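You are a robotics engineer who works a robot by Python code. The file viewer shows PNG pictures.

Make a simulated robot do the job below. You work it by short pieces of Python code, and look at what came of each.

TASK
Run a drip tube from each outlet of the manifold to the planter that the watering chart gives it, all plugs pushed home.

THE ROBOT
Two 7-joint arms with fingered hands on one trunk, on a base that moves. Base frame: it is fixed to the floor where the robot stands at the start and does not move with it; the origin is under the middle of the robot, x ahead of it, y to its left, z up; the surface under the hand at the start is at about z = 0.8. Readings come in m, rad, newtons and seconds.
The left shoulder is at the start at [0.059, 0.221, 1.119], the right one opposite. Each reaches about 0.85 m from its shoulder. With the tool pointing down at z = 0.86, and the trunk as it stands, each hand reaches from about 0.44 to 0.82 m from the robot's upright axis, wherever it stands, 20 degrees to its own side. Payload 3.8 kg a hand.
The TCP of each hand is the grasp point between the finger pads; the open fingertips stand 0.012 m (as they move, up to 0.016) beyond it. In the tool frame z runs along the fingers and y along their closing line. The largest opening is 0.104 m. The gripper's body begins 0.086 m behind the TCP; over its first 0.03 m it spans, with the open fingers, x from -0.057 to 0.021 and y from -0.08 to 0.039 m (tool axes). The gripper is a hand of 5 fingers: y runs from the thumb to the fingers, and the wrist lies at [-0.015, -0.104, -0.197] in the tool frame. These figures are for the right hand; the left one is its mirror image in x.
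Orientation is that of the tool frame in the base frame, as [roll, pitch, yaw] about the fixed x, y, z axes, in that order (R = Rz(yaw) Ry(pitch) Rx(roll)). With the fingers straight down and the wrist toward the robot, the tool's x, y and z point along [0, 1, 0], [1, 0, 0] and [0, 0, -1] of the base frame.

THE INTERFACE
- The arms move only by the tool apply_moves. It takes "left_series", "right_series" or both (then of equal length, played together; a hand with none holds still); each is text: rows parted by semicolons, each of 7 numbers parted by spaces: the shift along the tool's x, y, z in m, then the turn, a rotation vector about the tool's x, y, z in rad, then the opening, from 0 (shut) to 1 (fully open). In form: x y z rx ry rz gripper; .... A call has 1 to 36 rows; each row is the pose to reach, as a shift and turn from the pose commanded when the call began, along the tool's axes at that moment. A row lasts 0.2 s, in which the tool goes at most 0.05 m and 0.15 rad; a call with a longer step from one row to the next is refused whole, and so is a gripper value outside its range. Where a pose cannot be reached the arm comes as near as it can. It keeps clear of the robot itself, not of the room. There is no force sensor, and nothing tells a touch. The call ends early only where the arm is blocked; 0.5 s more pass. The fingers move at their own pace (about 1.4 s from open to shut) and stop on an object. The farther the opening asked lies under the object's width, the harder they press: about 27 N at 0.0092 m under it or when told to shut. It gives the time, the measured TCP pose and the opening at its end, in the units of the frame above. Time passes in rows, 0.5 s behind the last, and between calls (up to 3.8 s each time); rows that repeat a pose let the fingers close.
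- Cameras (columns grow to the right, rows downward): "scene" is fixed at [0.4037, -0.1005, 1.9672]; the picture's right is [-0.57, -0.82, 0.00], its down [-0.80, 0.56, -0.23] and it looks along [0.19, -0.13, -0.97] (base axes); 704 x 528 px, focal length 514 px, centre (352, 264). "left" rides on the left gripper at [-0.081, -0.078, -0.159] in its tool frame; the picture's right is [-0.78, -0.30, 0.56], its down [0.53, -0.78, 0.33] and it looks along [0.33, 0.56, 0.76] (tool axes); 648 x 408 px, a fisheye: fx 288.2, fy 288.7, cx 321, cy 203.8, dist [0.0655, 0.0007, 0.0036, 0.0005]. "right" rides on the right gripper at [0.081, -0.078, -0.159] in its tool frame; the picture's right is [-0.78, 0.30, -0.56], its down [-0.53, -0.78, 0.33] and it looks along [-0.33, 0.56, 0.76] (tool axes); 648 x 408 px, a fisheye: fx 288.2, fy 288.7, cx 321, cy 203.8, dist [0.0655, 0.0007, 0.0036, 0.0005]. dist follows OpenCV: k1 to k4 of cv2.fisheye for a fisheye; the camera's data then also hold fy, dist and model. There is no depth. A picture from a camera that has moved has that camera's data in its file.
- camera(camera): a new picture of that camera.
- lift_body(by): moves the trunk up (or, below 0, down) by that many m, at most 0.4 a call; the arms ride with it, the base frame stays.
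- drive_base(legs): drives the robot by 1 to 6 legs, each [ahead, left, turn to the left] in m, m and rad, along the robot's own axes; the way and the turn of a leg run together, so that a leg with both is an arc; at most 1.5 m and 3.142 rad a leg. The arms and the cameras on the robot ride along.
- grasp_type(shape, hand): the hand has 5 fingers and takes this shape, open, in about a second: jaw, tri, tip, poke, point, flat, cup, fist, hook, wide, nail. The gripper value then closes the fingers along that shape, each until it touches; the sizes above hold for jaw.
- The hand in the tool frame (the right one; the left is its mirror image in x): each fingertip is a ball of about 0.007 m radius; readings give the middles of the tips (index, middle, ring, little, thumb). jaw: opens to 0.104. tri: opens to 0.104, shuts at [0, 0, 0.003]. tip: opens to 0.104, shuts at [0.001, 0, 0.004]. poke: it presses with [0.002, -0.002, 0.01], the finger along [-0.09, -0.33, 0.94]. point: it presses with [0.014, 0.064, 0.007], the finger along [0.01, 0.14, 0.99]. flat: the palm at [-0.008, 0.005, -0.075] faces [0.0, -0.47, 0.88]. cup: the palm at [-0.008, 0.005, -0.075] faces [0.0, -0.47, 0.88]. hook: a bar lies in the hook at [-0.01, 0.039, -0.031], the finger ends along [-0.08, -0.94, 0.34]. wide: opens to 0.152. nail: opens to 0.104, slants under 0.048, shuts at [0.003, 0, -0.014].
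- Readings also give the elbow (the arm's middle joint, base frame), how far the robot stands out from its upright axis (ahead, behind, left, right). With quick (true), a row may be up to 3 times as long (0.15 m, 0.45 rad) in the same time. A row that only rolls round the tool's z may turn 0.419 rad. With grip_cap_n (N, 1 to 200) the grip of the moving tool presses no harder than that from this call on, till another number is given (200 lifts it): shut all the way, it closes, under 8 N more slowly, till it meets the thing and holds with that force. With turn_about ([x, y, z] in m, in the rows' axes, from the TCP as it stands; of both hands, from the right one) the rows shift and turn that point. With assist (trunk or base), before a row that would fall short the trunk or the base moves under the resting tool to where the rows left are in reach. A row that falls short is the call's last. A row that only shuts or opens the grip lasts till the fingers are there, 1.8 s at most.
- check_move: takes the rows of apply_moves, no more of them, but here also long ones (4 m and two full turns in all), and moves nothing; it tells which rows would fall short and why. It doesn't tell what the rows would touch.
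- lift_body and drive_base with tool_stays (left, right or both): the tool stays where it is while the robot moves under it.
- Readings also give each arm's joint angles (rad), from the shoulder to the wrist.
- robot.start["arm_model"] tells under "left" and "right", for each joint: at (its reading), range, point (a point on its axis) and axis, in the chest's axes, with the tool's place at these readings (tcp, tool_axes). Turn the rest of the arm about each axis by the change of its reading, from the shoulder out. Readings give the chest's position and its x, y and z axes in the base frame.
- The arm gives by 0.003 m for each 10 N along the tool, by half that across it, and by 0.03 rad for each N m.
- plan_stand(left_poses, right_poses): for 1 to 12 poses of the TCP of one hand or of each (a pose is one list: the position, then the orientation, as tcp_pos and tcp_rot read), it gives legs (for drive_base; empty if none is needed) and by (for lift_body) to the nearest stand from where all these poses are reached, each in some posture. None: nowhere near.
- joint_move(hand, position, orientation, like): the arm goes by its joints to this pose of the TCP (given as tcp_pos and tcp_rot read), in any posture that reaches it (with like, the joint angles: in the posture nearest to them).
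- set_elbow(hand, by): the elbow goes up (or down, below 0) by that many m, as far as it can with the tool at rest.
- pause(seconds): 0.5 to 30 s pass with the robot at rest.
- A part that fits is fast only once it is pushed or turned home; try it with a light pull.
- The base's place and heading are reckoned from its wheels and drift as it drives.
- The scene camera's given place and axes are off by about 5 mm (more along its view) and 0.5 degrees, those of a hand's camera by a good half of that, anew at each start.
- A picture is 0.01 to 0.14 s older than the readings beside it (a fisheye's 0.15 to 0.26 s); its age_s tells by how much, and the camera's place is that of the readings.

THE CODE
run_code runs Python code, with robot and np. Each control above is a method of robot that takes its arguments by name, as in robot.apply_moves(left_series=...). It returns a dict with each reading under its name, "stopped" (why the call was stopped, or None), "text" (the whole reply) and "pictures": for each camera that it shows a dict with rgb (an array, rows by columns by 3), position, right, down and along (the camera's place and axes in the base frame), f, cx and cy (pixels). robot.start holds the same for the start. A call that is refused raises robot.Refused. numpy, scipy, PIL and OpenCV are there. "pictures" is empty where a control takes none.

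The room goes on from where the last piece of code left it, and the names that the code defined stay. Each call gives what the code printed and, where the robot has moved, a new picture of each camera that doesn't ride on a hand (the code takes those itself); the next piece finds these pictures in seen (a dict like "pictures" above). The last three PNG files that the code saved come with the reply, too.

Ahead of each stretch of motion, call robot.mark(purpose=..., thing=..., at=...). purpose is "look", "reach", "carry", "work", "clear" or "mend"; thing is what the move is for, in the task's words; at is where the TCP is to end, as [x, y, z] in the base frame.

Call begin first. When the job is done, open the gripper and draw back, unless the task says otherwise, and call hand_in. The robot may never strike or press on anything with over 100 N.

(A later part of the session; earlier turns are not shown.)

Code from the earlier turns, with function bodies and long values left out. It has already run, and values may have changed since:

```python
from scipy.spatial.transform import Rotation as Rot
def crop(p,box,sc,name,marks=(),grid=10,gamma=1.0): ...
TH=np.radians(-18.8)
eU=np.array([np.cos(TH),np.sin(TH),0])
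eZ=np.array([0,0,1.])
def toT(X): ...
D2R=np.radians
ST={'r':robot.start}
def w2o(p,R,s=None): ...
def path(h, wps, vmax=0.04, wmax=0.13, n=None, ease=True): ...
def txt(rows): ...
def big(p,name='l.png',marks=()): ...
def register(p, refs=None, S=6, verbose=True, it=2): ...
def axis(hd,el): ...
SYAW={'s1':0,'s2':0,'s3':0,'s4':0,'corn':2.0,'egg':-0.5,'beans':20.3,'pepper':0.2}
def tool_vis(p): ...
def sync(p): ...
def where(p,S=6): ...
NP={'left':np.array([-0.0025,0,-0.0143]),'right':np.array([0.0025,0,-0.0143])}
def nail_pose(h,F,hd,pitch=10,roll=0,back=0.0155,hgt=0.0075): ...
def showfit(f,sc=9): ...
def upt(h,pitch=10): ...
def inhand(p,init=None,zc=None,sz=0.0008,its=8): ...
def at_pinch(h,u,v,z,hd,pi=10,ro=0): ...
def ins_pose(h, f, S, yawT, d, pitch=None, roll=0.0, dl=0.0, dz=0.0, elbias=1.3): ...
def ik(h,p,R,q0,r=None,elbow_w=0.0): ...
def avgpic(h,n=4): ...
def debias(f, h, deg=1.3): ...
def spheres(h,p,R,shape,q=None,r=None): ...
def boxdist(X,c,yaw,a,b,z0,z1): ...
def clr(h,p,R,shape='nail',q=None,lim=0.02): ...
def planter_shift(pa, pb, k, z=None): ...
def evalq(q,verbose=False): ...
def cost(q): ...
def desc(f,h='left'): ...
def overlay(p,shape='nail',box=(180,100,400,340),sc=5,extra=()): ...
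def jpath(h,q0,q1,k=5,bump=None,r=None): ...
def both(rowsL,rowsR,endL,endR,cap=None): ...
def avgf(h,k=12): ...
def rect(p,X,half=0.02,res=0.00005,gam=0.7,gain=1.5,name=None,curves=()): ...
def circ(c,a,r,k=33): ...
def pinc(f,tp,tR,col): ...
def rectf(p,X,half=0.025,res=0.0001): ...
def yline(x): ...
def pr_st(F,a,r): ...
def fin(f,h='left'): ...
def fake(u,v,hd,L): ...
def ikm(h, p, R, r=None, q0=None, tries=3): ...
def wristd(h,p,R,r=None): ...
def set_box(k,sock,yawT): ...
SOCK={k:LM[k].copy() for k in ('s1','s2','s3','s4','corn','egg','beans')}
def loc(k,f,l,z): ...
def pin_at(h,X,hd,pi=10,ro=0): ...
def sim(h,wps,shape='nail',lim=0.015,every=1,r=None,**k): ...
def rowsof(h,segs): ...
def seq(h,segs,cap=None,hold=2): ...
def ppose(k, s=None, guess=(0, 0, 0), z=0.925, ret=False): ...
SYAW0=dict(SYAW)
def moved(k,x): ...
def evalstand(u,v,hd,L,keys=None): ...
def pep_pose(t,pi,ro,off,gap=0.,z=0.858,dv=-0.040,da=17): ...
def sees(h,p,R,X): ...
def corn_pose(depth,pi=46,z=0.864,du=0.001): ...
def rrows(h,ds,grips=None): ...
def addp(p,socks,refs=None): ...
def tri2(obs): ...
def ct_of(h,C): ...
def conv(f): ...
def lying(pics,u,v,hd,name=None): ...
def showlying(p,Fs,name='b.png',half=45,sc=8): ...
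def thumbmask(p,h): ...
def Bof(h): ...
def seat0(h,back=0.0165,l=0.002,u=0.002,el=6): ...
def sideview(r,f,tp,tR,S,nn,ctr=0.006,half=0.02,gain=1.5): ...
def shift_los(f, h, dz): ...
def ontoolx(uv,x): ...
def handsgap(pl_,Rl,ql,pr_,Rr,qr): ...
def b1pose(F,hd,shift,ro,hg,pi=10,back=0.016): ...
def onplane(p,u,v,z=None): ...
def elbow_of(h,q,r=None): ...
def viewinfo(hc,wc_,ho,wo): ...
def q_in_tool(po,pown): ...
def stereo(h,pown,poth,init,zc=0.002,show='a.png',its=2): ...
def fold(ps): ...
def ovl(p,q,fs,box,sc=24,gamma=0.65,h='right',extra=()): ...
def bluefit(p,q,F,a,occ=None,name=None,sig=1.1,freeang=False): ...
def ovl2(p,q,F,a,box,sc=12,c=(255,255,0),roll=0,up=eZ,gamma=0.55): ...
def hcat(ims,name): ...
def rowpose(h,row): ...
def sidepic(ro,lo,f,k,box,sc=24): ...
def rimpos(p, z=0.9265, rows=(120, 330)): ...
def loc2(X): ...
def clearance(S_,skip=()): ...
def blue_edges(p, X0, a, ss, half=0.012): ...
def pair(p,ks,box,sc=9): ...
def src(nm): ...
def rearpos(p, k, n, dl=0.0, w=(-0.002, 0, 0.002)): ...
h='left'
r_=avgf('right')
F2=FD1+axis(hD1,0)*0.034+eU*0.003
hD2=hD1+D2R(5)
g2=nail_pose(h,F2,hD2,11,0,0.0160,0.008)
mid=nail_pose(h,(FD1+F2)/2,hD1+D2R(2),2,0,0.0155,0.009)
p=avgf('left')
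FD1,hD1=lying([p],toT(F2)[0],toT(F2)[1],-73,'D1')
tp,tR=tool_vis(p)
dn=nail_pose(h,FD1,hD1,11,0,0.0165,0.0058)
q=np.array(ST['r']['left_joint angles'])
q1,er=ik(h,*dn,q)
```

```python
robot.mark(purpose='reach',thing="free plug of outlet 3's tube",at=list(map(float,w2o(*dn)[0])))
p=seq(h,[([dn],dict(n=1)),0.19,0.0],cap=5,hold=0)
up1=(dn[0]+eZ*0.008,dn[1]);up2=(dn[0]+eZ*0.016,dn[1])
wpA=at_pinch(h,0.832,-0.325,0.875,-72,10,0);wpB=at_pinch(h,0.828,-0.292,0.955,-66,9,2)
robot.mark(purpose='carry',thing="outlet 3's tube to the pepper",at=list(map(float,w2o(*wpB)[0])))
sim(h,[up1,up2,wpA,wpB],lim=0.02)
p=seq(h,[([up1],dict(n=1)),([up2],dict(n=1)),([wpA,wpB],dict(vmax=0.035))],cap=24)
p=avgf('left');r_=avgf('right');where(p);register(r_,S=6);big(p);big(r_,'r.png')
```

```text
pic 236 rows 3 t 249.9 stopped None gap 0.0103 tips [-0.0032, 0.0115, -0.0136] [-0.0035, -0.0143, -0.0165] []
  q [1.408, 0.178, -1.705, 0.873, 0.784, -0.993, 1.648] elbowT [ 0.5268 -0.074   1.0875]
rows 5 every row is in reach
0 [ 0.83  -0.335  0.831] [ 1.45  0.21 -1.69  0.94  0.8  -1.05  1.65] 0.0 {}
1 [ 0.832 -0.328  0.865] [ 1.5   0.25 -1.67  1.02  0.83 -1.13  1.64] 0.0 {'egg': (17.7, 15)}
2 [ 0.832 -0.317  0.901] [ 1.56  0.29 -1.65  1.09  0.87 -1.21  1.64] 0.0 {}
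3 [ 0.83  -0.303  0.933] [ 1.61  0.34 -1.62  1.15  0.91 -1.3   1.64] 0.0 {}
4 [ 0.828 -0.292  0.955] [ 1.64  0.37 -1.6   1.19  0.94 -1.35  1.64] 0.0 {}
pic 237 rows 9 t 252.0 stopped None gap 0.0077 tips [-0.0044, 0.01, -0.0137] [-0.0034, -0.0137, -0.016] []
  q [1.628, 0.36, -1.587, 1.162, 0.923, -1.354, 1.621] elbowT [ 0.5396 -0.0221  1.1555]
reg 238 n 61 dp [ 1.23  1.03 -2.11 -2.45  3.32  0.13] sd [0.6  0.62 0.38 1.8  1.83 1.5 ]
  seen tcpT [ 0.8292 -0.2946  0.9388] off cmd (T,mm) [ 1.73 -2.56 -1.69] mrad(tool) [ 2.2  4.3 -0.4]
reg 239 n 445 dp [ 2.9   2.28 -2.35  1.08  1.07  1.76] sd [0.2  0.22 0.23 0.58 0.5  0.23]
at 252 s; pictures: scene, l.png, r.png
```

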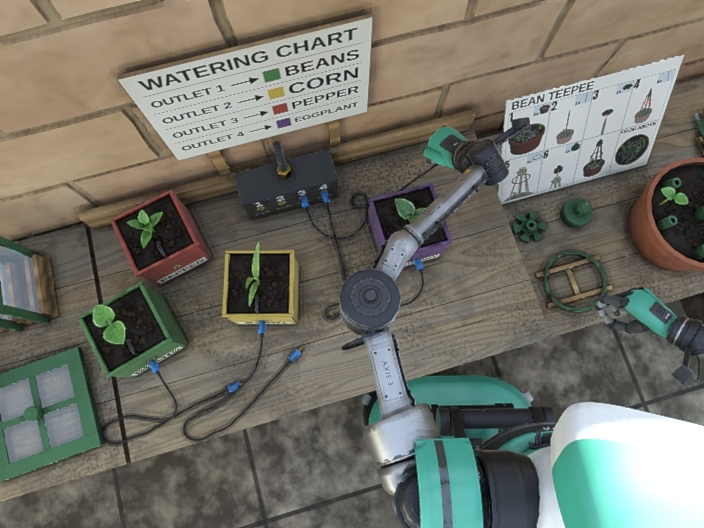

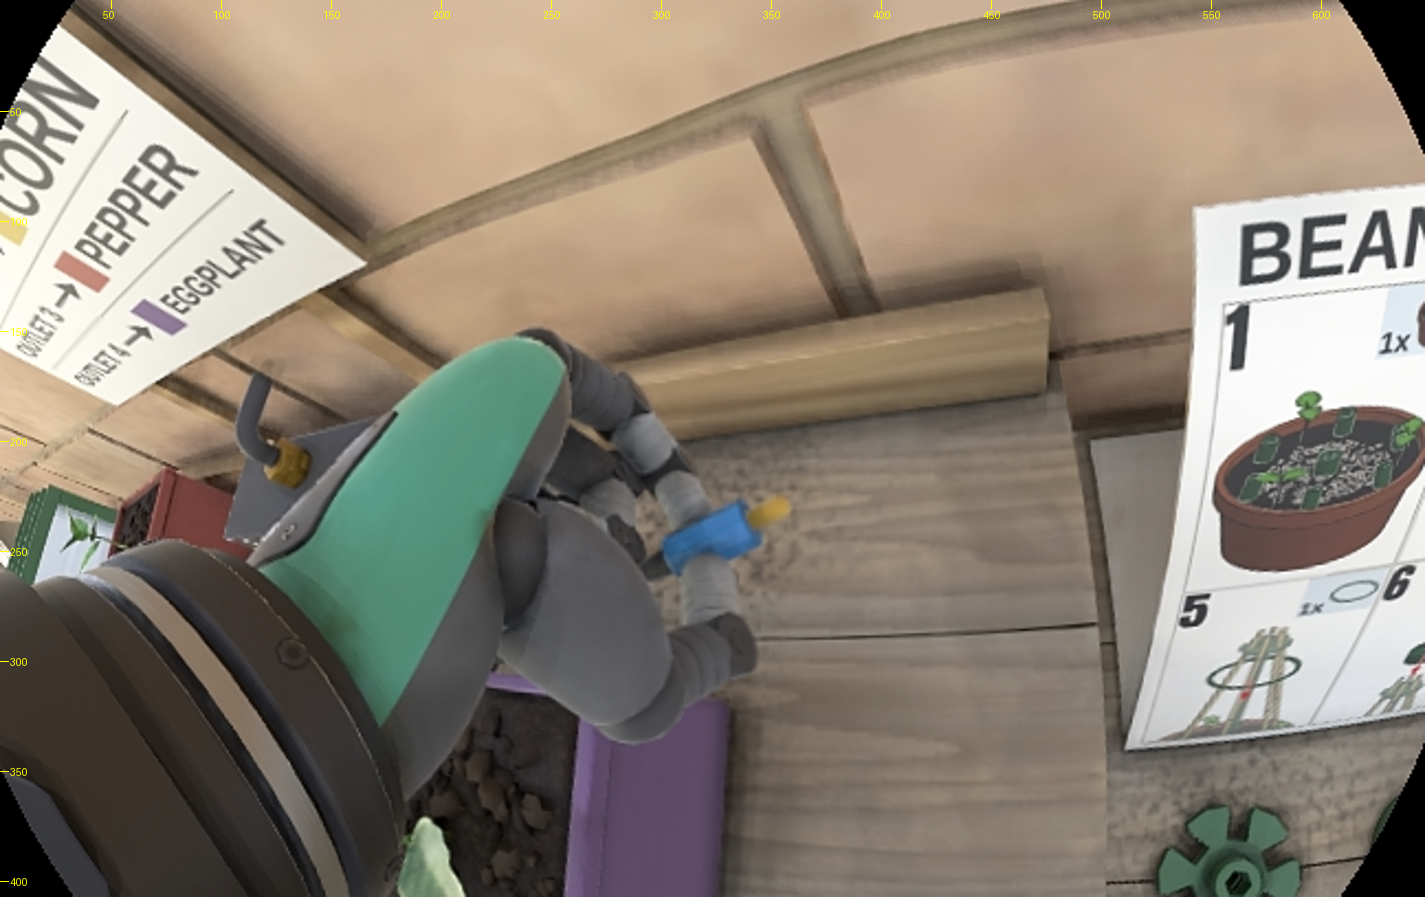

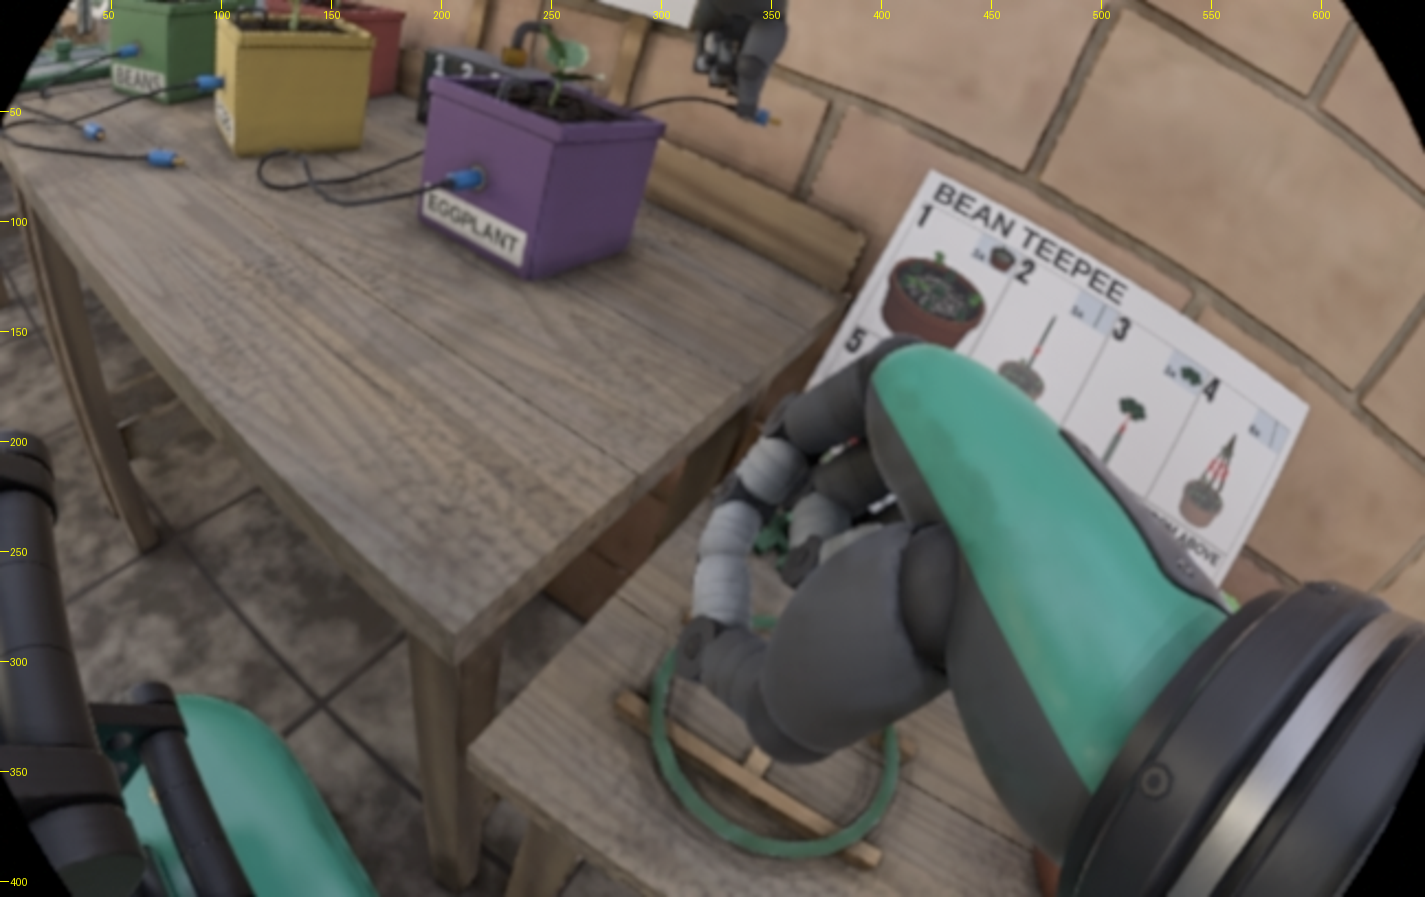

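```python
p=avgf('left');r_=avgf('right');where(p);register(r_,S=6)
f1=inhand(p,seat0(h,0.0165,0.0015,0.001,4),zc=NP[h]@upt(h)+0.001,sz=0.0003)
fD1=stereo(h,p,r_,f1,zc=0.001)
s=avgf('scene');crop(s,(210,110,460,330),5,'b.png',grid=20)
```

```text
reg 240 n 62 dp [ 1.45  1.1  -1.75 -2.46  3.47  0.08] sd [0.6  0.62 0.38 1.8  1.83 1.5 ]
  seen tcpT [ 0.8292 -0.2945  0.9387] off cmd (T,mm) [ 1.76 -2.48 -1.83] mrad(tool) [ 2.3  3.9 -0.4]
reg 241 n 446 dp [ 2.9   2.3  -2.32  1.11  1.05  1.78] sd [0.2  0.22 0.23 0.58 0.5  0.23]
  inhand 240: pinch->axis(l,u) [-1.2  1.1] back 18.5 yaw -0.7 el 2.9 roll -4 tip(f,l,u) [29.9 -1.6  2.6] cost 0.277
  inhand 240: pinch->axis(l,u) [-1.4  1.3] back 18.5 yaw -0.7 el 2.7 roll -5 tip(f,l,u) [29.9 -1.7  2.7] cost 0.281
  other: id 241 axis(l,u) [-1.1  0.7] back 18.4 yaw -0.8 el 3.0 roll -4 tip [29.8 -1.5  2.3] tipsmid [  0.    0.  -14.5 sd [0.12 0.29 0.19 0.44 0.29 0.21] cost 0.09
  own  : id 240 axis(l,u) [-1.2  1. ] back 18.4 yaw -0.6 el 2.6 roll -5 tip [29.9 -1.5  2.3] tipsmid [  0.    0.  -14.5 cost 0.28
  other: id 241 axis(l,u) [-1.1  0.7] back 18.4 yaw -0.9 el 3.3 roll -4 tip [29.8 -1.6  2.4] tipsmid [  0.    0.  -14.5 sd [0.12 0.26 0.18 0.42 0.27 0.23] cost 0.09
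  own  : id 240 axis(l,u) [-1.3  1.1] back 18.5 yaw -0.6 el 2.8 roll -5 tip [29.9 -1.6  2.5] tipsmid [  0.    0.  -14.5 cost 0.28
at 252 s; pictures: a.png, b.png
```

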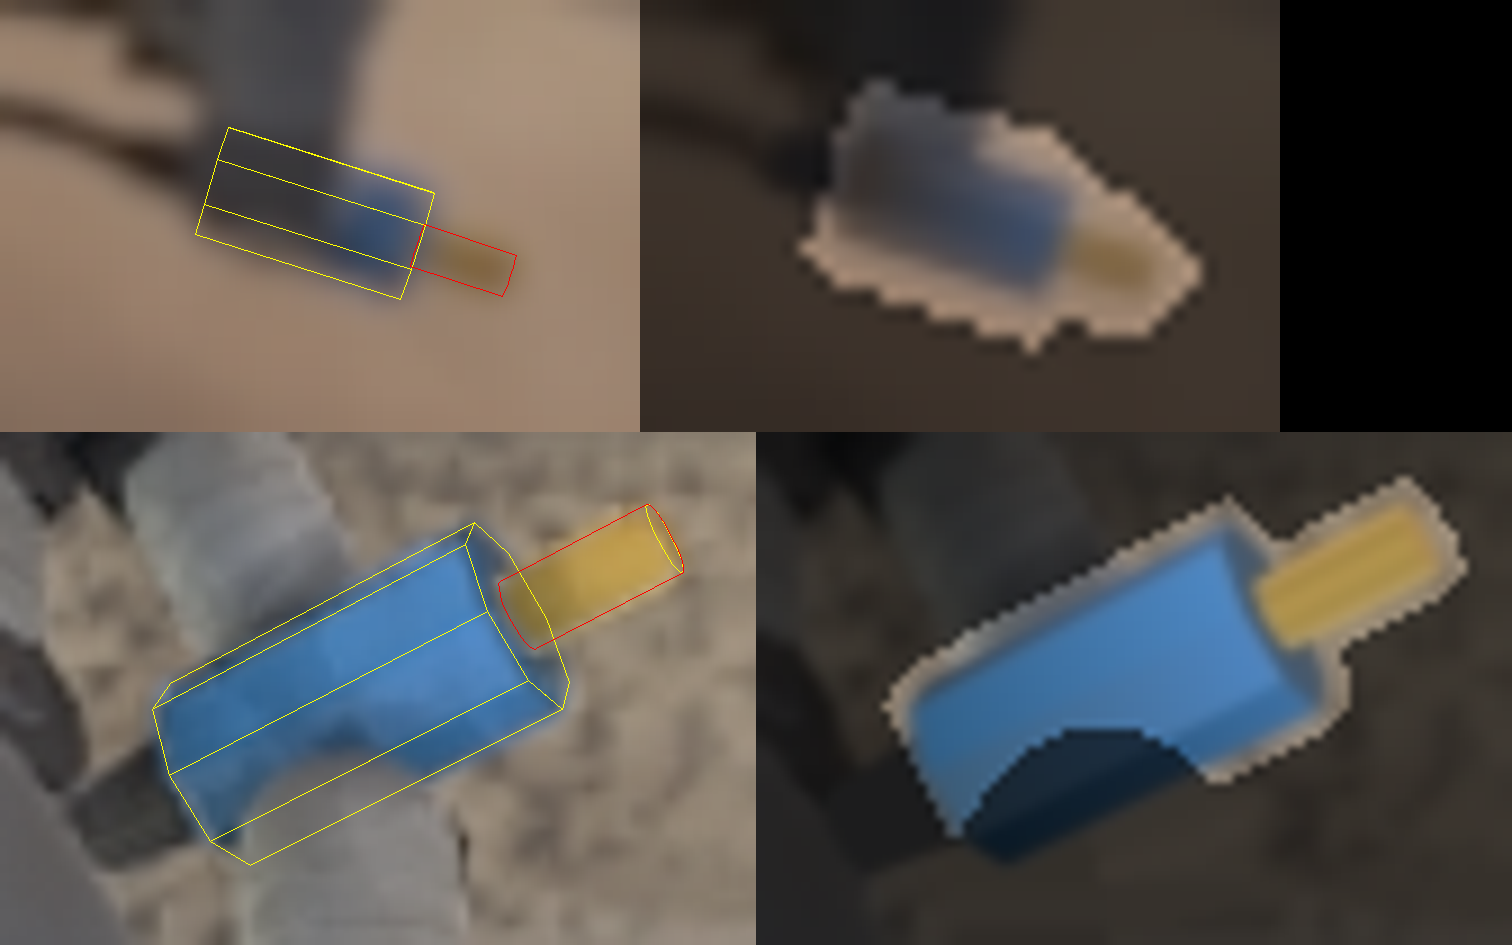

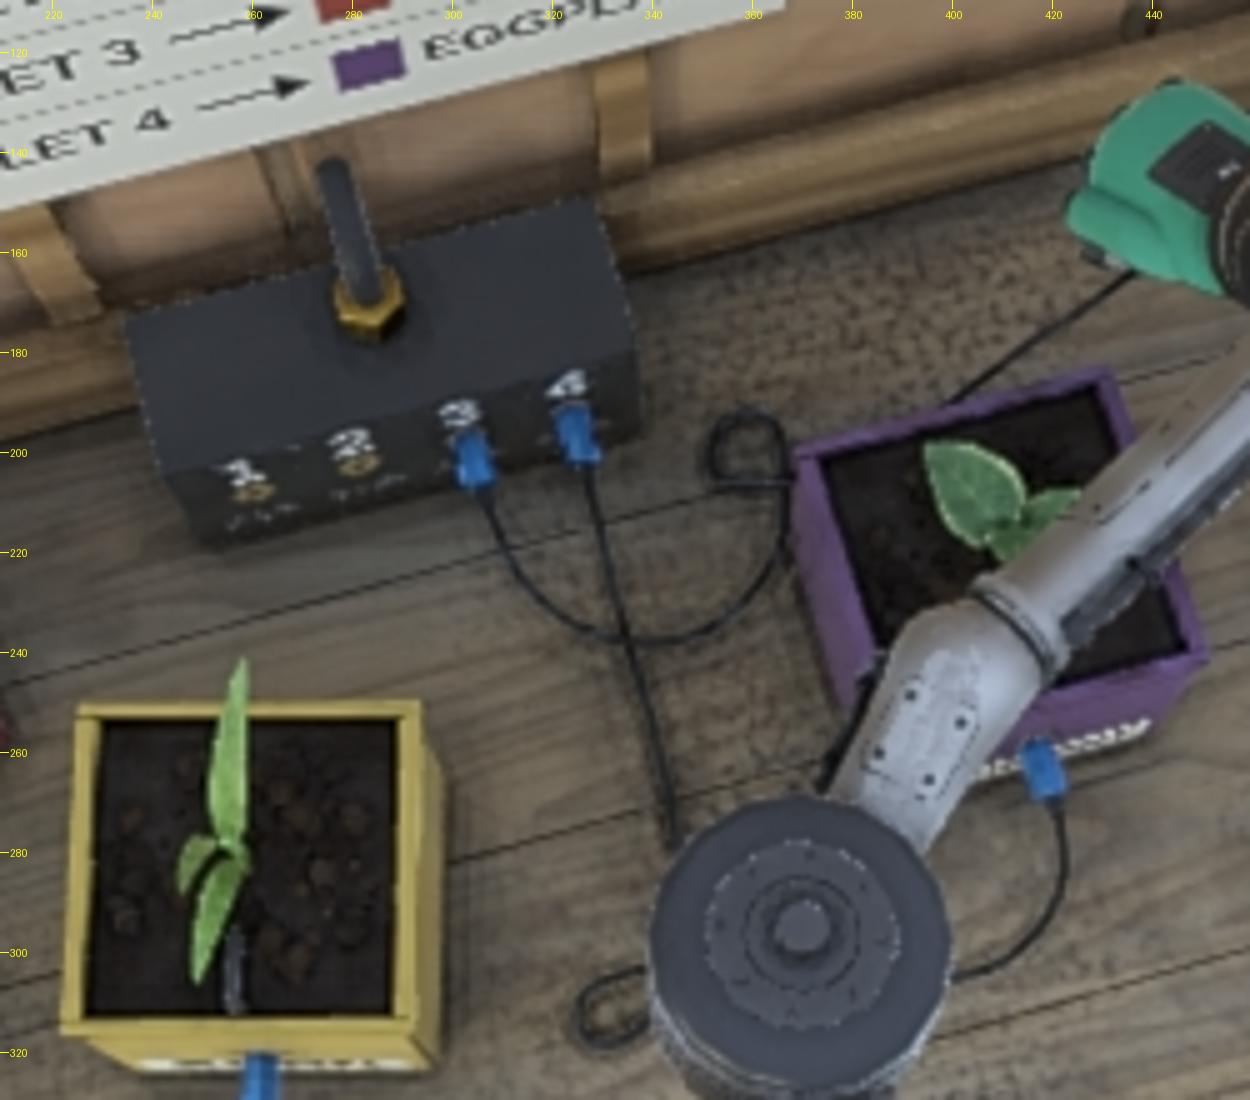

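```python
W=[at_pinch(h,0.830,-0.17,1.0,-62,10,3),at_pinch(h,0.828,-0.02,1.02,-55,10,4),at_pinch(h,0.825,0.13,1.02,-48,10,4)]
sim(h,W,lim=0.035)
print(robot.check_move(left_series=txt(path(h,W)[0]))['text'][:400])
```

```text
rows 13 every row is in reach
0 [ 0.829 -0.272  0.964] [ 1.64  0.44 -1.58  1.25  0.93 -1.38  1.63] 0.0 {}
1 [ 0.829 -0.247  0.976] [ 1.66  0.52 -1.57  1.32  0.94 -1.39  1.63] 0.0 {}
2 [ 0.83  -0.217  0.987] [ 1.67  0.6  -1.56  1.38  0.96 -1.4   1.61] 0.0 {'egg_plant': (27.2, 4)}
3 [ 0.83  -0.183  0.997] [ 1.68  0.7  -1.54  1.45  0.98 -1.41  1.59] 0.0 {'egg_plant': (33.0, 4)}
4 [ 0.83  -0.145  1.005] [ 1.69  0.79 -1.53  1.5   0.99 -1.41  1.57] 0.0 {}
5 [ 0.83  -0.106  1.012] [ 1.7   0.89 -1.53  1.54  1.01 -1.41  1.54] 0.0 {}
6 [ 0.829 -0.065  1.018] [ 1.71  0.98 -1.52  1.56  1.03 -1.41  1.51] 0.0 {}
7 [ 0.828 -0.025  1.02 ] [ 1.71  1.06 -1.51  1.57  1.04 -1.4   1.47] 0.0 {}
8 [0.827 0.013 1.02 ] [ 1.71  1.13 -1.51  1.57  1.05 -1.38  1.43] 0.0 {}
9 [0.827 0.049 1.02 ] [ 1.71  1.2  -1.51  1.56  1.06 -1.36  1.39] 0.0 {}
10 [0.826 0.081 1.02 ] [ 1.71  1.25 -1.51  1.54  1.07 -1.34  1.35] 0.0 {}
11 [0.825 0.108 1.02 ] [ 1.71  1.28 -1.5   1.52  1.08 -1.32  1.32] 0.0 {'corn_plant': (33.3, 15)}
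12 [0.825 0.13  1.02 ] [ 1.71  1.31 -1.5   1.5   1.08 -1.3   1.29] 0.0 {'corn_plant': (30.6, 15)}
every row is in reach
left fingertips at the last pose, as now bent (base frame): [[0.834, -0.144, 1.019], [0.818, -0.129, 1.062], [0.809, -0.114, 1.066], [0.803, -0.102, 1.069], [0.813, -0.152, 1.023]]
at 252 s; pictures: scene
```

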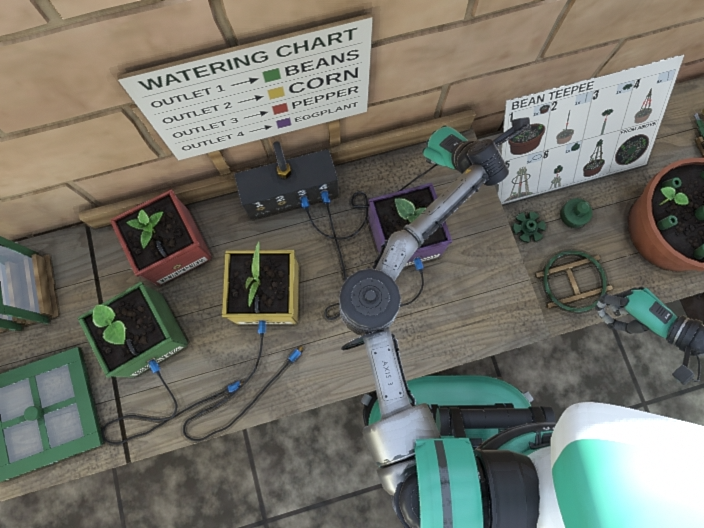

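```python
W=[at_pinch(h,0.830,-0.17,1.0,-66,10,3),at_pinch(h,0.830,-0.02,1.02,-65,10,4),at_pinch(h,0.828,0.13,1.02,-62,10,5)]
robot.mark(purpose='carry',thing="outlet 3's tube to the pepper",at=list(map(float,w2o(*W[-1])[0])))
p=seq(h,[(W,dict(vmax=0.035))])
p=avgf('left');r_=avgf('right');s=avgf('scene');big(p)
hcat([crop(s,(170,120,400,330),4,None,grid=20),crop(r_,(70,0,260,120),5,None,grid=20)],'a.png')
```

```text
pic 243 rows 17 t 255.9 stopped None gap 0.008 tips [-0.0044, 0.01, -0.0137] [-0.0034, -0.0137, -0.016] []
  q [1.758, 1.326, -1.55, 1.428, 1.232, -1.18, 0.967] elbowT [0.4133 0.216  1.1763]
at 257 s; pictures: scene, l.png, a.png
```

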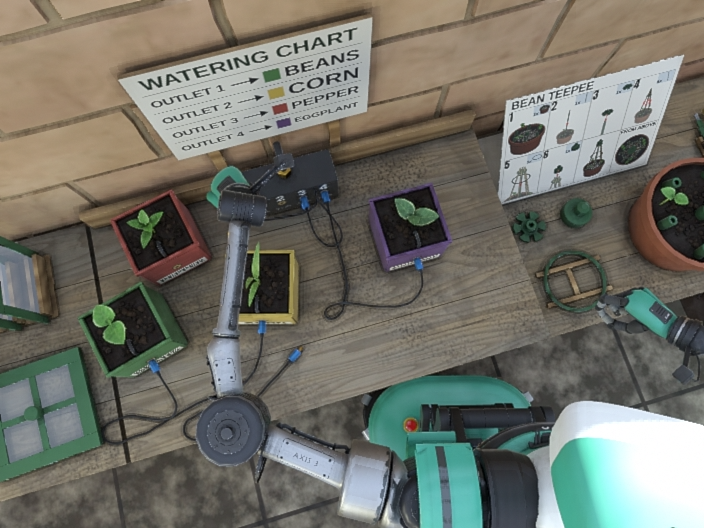

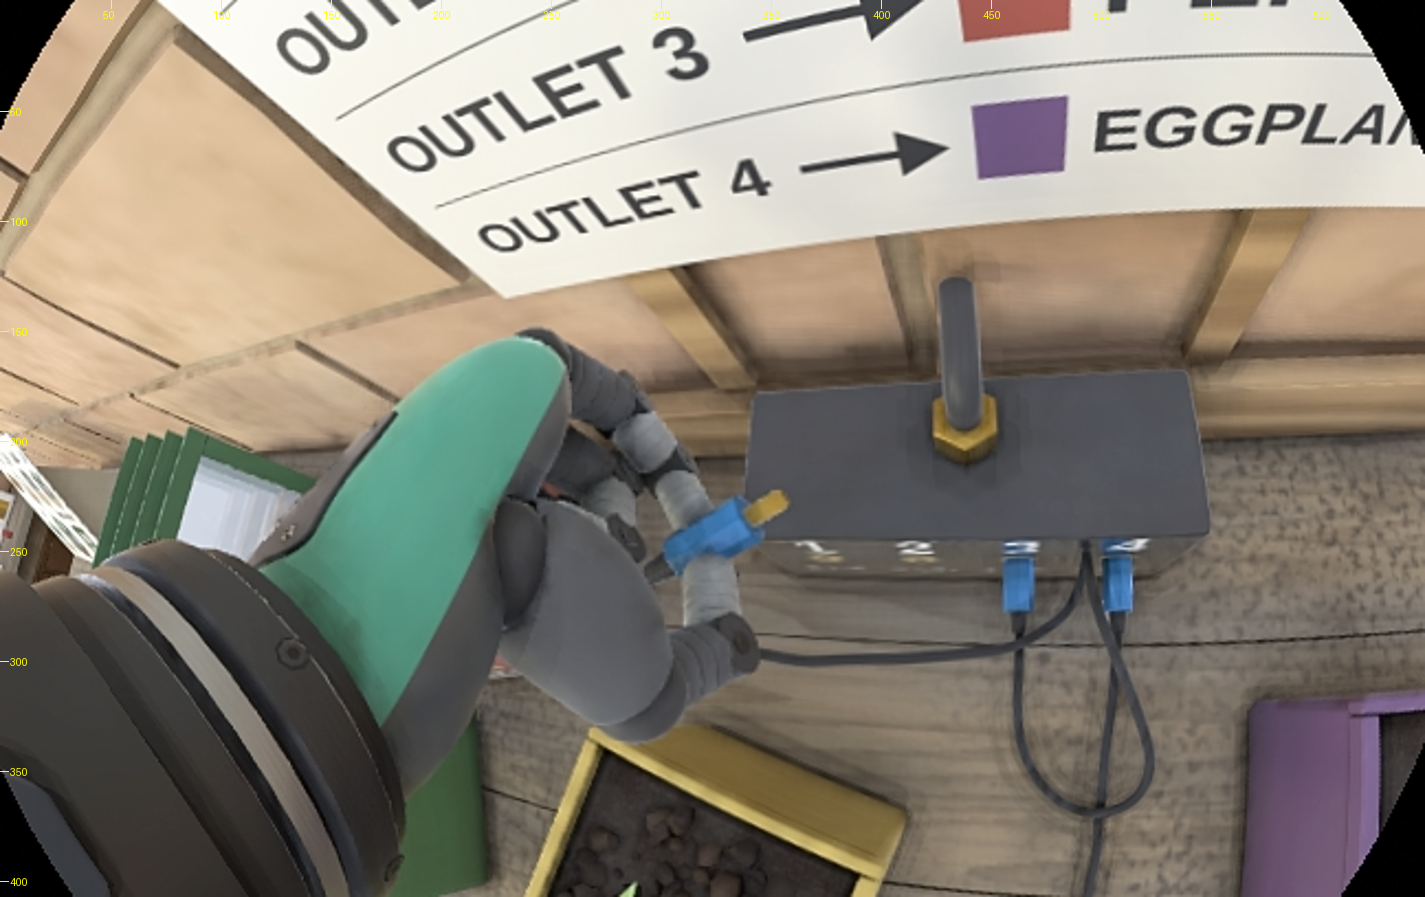

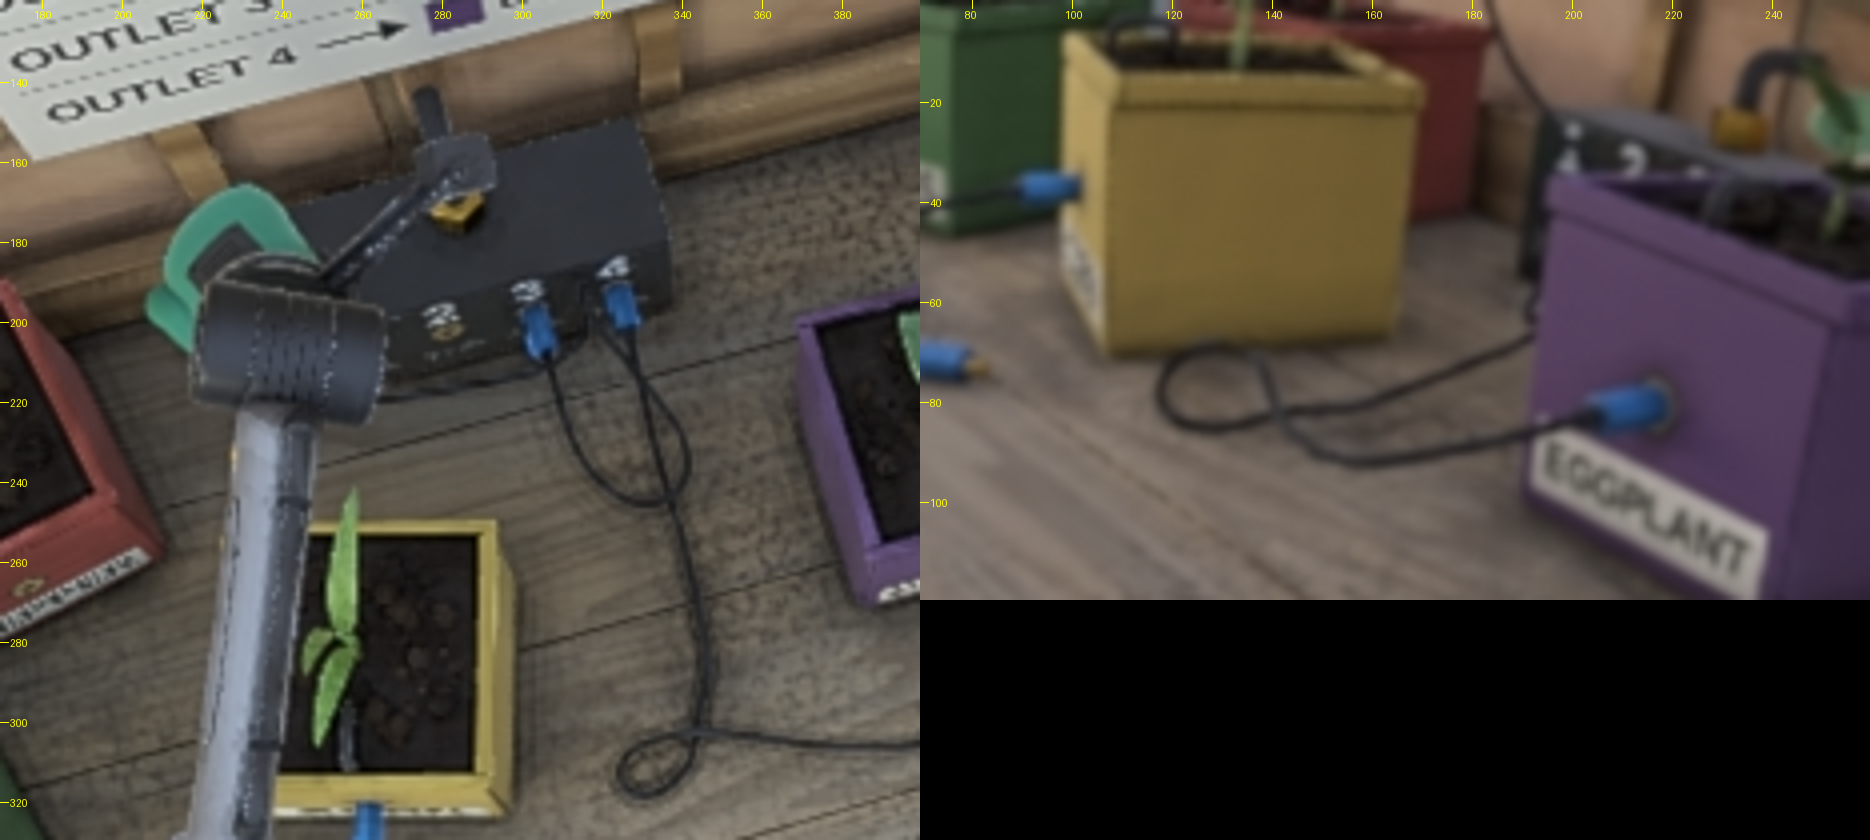

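```python
where(p);f1=inhand(p,fD1,zc=NP[h]@upt(h)+0.001,sz=0.0003)
x=ppose('pepper',s,(0.001,-0.041,13));x=ppose('beans',s,(-0.005,0.033,-4))
print(toT(SOCK['pepper']),SYAW['pepper'],SYAW0['pepper'])
nP=axis(TH+D2R(SYAW['pepper']),0);lP=np.cross(eZ,nP)
hv=ins_pose(h,f1,SOCK['pepper'],SYAW['pepper'],0.018,roll=6)
W=[at_pinch(h,0.80,0.225,1.015,-45,10,5),at_pinch(h,0.750,0.295,0.99,-14,9,6),(hv[0]+eZ*0.09-nP*0.012,hv[1]),(hv[0]+eZ*0.04-nP*0.006,hv[1]),hv]
sim(h,W,lim=0.025)
```

```text
reg 244 n 266 dp [ 2.56  0.74 -0.66 -1.38  4.39  0.96] sd [0.39 0.57 0.46 1.41 1.22 0.81]
  seen tcpT [0.8277 0.1295 1.0046] off cmd (T,mm) [ 0.8   0.1  -0.89] mrad(tool) [-1.5  0.1  1.9]
  inhand 244: pinch->axis(l,u) [-1.5  1.3] back 19.3 yaw -1.1 el 8.6 roll -4 tip(f,l,u) [30.2 -2.1  6. ] cost 0.214
  pepper: shift u 1.2 v -40.8 mm (|40.8|) turn 12.9 cost 0.49
  beans: shift u -4.8 v 32.7 mm (|33.0|) turn -4.4 cost 0.38
[0.7727 0.3364 0.8639] 13.031555309574468 0.2
rows 16 every row is in reach
0 [0.822 0.153 1.02 ] [ 1.76  1.36 -1.55  1.44  1.22 -1.2   1.  ] 0.0 {'corn_plant': (24.1, 5)}
1 [0.816 0.18  1.018] [ 1.76  1.4  -1.55  1.44  1.2  -1.21  1.03] 0.0 {'corn_plant': (13.0, 5)}
2 [0.807 0.206 1.017] [ 1.76  1.44 -1.55  1.43  1.18 -1.22  1.08] 0.0 {'corn_plant': (13.8, 5)}
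3 [0.798 0.229 1.014] [ 1.76  1.47 -1.56  1.44  1.15 -1.25  1.15] 0.0 {'corn_plant': (24.8, 5)}
4 [0.788 0.248 1.011] [ 1.76  1.49 -1.56  1.44  1.12 -1.29  1.24] 0.0 {'pepper_plant': (20.8, 1)}
5 [0.776 0.265 1.006] [ 1.75  1.51 -1.57  1.45  1.08 -1.33  1.34] 0.0 {'pepper_plant': (8.7, 1)}
6 [0.765 0.28  0.999] [ 1.74  1.53 -1.58  1.46  1.06 -1.37  1.45] 0.0 {'pepper_plant': (14.6, 2)}
7 [0.753 0.292 0.992] [ 1.74  1.54 -1.58  1.46  1.04 -1.42  1.56] 0.0 {'pepper_plant': (22.5, 2)}
8 [0.742 0.302 0.985] [ 1.73  1.54 -1.59  1.45  1.03 -1.48  1.66] 0.0 {}
9 [0.73  0.311 0.978] [ 1.72  1.53 -1.6   1.42  1.03 -1.55  1.74] 0.0 {}
10 [0.719 0.319 0.969] [ 1.71  1.51 -1.61  1.39  1.04 -1.6   1.82] 0.0 {}
11 [0.714 0.323 0.958] [ 1.69  1.48 -1.63  1.34  1.06 -1.64  1.9 ] 0.0 {}
12 [0.714 0.325 0.938] [ 1.66  1.45 -1.65  1.29  1.08 -1.62  1.95] 0.0 {'beans': (22.2, 2)}
13 [0.718 0.325 0.906] [ 1.6   1.41 -1.68  1.25  1.1  -1.54  1.98] 0.0 {'corn_plant': (18.6, 19), 'beans': (3.8, 2)}
14 [0.722 0.326 0.881] [ 1.56  1.38 -1.7   1.2   1.12 -1.48  2.  ] 0.0 {'corn_plant': (10.7, 27), 'beans': (8.0, 2)}
15 [0.725 0.327 0.862] [ 1.52  1.35 -1.72  1.15  1.13 -1.43  2.01] 0.0 {'corn_plant': (3.1, 27), 'beans': (8.2, 2), 'pepper_plant': (8.8, 20)}
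at 257 s; pictures: scene
```

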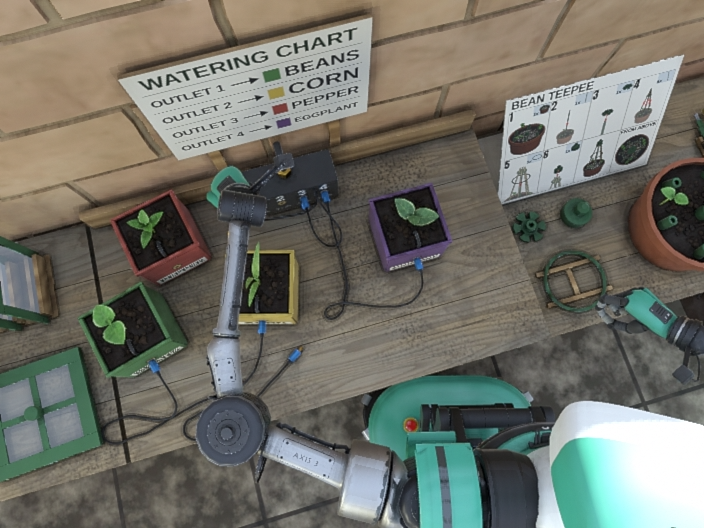

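```python
W=[at_pinch(h,0.805,0.215,1.025,-50,10,6),at_pinch(h,0.745,0.285,1.005,-16,9,6),(hv[0]+eZ*0.09-nP*0.012-lP*0.008,hv[1])]
sim(h,W,lim=0.02)
robot.mark(purpose='carry',thing="outlet 3's tube to the pepper",at=list(map(float,w2o(*W[-1])[0])))
p=seq(h,[(W,dict(vmax=0.035))])
p=avgf('left');r_=avgf('right');s=avgf('scene');big(p)
hcat([crop(s,(120,150,350,360),4,None,grid=20),crop(r_,(70,0,260,120),5,None,grid=20)],'a.png')
```

```text
rows 13 every row is in reach
0 [0.823 0.155 1.022] [ 1.76  1.36 -1.55  1.43  1.23 -1.2   0.98] 0.0 {}
1 [0.816 0.184 1.024] [ 1.77  1.4  -1.54  1.41  1.23 -1.22  0.99] 0.0 {'corn_plant': (12.9, 5)}
2 [0.807 0.211 1.025] [ 1.78  1.43 -1.54  1.4   1.21 -1.24  1.01] 0.0 {'corn_plant': (17.2, 5)}
3 [0.796 0.231 1.024] [ 1.78  1.47 -1.54  1.42  1.17 -1.27  1.1 ] 0.0 {}
4 [0.782 0.248 1.021] [ 1.78  1.5  -1.55  1.45  1.13 -1.32  1.22] 0.0 {}
5 [0.768 0.263 1.017] [ 1.77  1.53 -1.55  1.48  1.09 -1.37  1.34] 0.0 {}
6 [0.754 0.276 1.011] [ 1.76  1.56 -1.56  1.51  1.05 -1.43  1.47] 0.0 {}
7 [0.744 0.287 1.004] [ 1.76  1.56 -1.57  1.51  1.03 -1.48  1.58] 0.0 {}
8 [0.735 0.296 0.995] [ 1.74  1.54 -1.58  1.48  1.03 -1.54  1.68] 0.0 {}
9 [0.728 0.304 0.984] [ 1.73  1.52 -1.59  1.44  1.03 -1.59  1.76] 0.0 {}
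10 [0.722 0.309 0.972] [ 1.71  1.5  -1.61  1.4   1.04 -1.62  1.84] 0.0 {}
11 [0.718 0.314 0.961] [ 1.69  1.47 -1.62  1.36  1.05 -1.65  1.9 ] 0.0 {}
12 [0.715 0.316 0.952] [ 1.68  1.45 -1.63  1.32  1.07 -1.67  1.95] 0.0 {}
pic 247 rows 16 t 260.5 stopped None gap 0.0079 tips [-0.0044, 0.01, -0.0137] [-0.0042, -0.0141, -0.0146] []
  q [1.597, 1.443, -1.539, 1.312, 1.051, -1.676, 1.955] elbowT [0.3832 0.2365 1.1622]
at 260 s; pictures: scene, l.png, a.png
```

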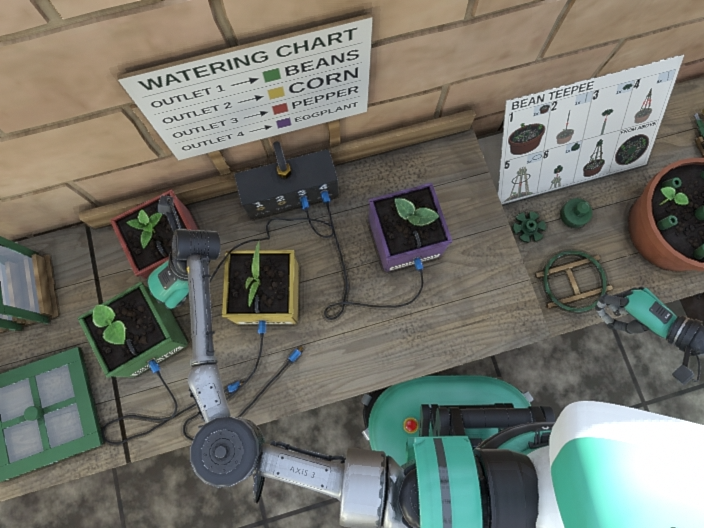

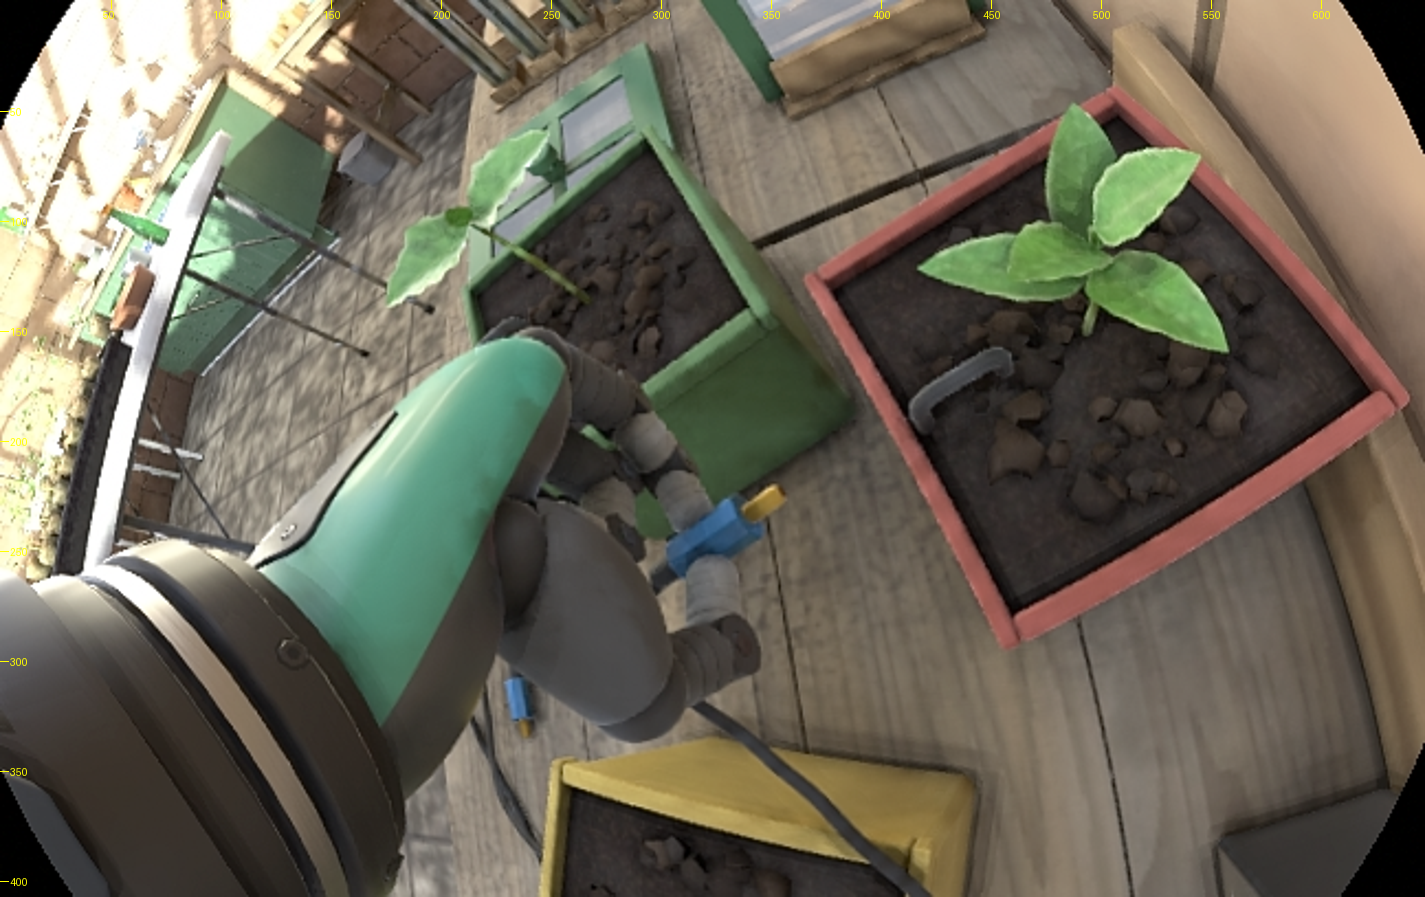

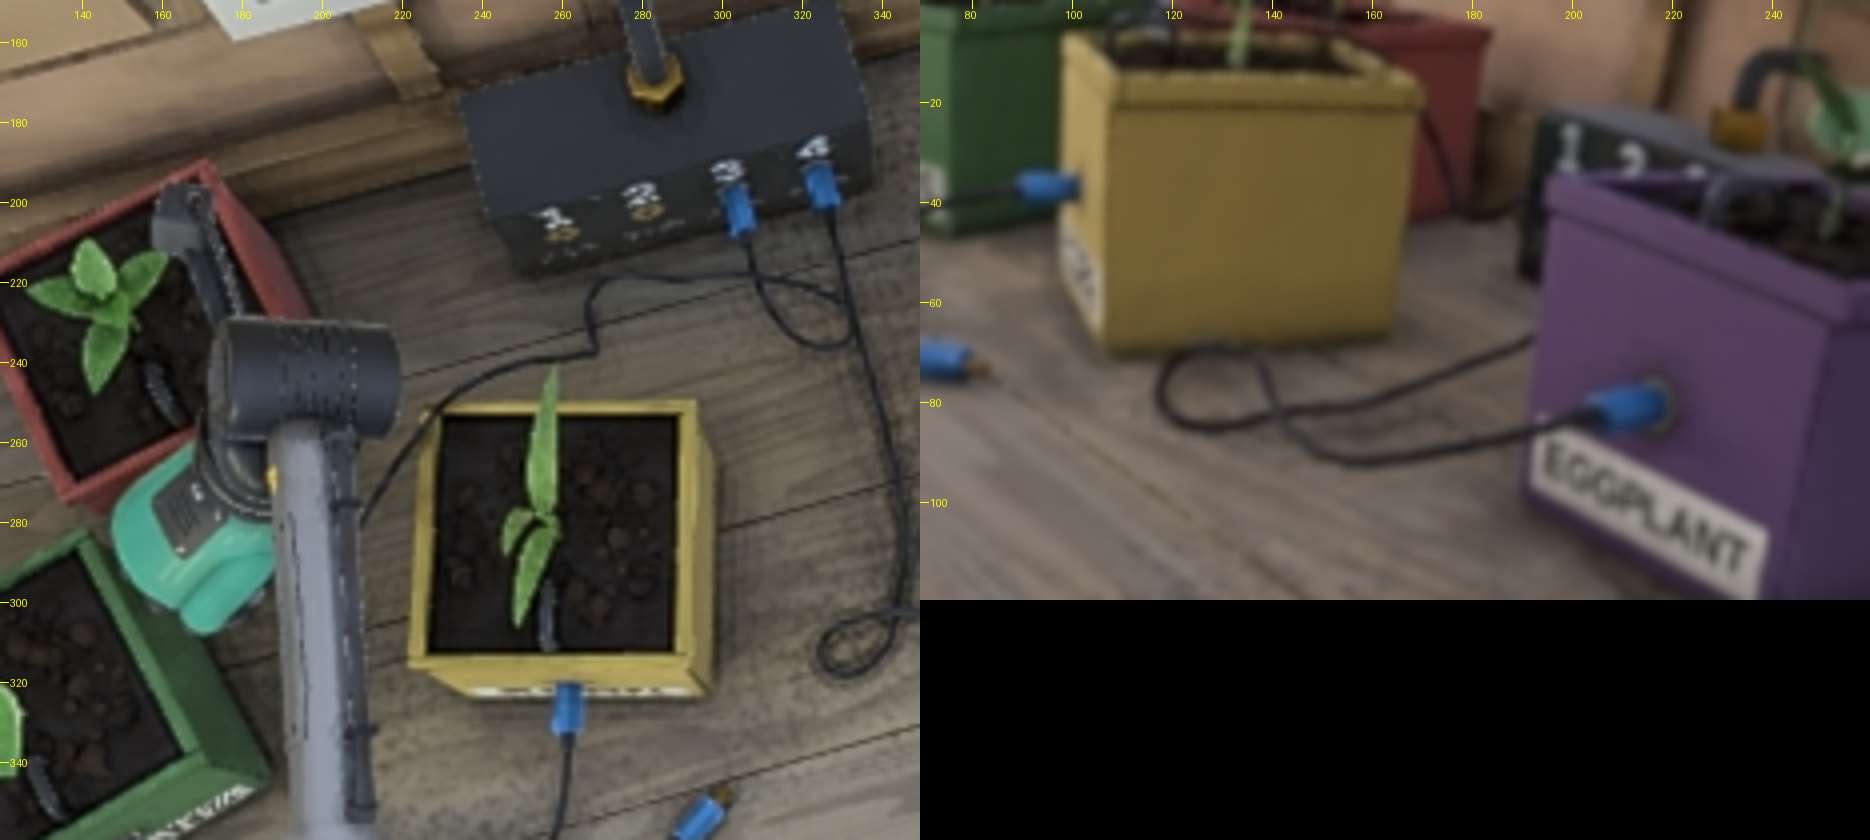

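```python
p=avgf('left');where(p);f2=inhand(p,f1,zc=NP[h]@upt(h)+0.001,sz=0.0003);showfit(f2,9).save('a.png')
f3=inhand(p,f2,zc=NP[h]@upt(h)+0.001,sz=0.002)
```

```text
reg 251 n 98 dp [ 0.27  2.56 -0.71 -4.98  0.63  1.73] sd [0.41 0.49 0.33 1.56 1.17 0.77]
  seen tcpT [0.7134 0.312  0.9377] off cmd (T,mm) [-0.16 -2.2   0.29] mrad(tool) [-0.5 -2.3 -3.1]
  inhand 251: pinch->axis(l,u) [-1.6  0.8] back 19.7 yaw 0.9 el 13.1 roll -1 tip(f,l,u) [30.3 -1.1  7.9] cost 0.338
  inhand 251: pinch->axis(l,u) [-2.2  1. ] back 19.8 yaw 2.4 el 13.1 roll -3 tip(f,l,u) [30.3 -1.   8.1] cost 0.335
at 260 s; pictures: a.png
```

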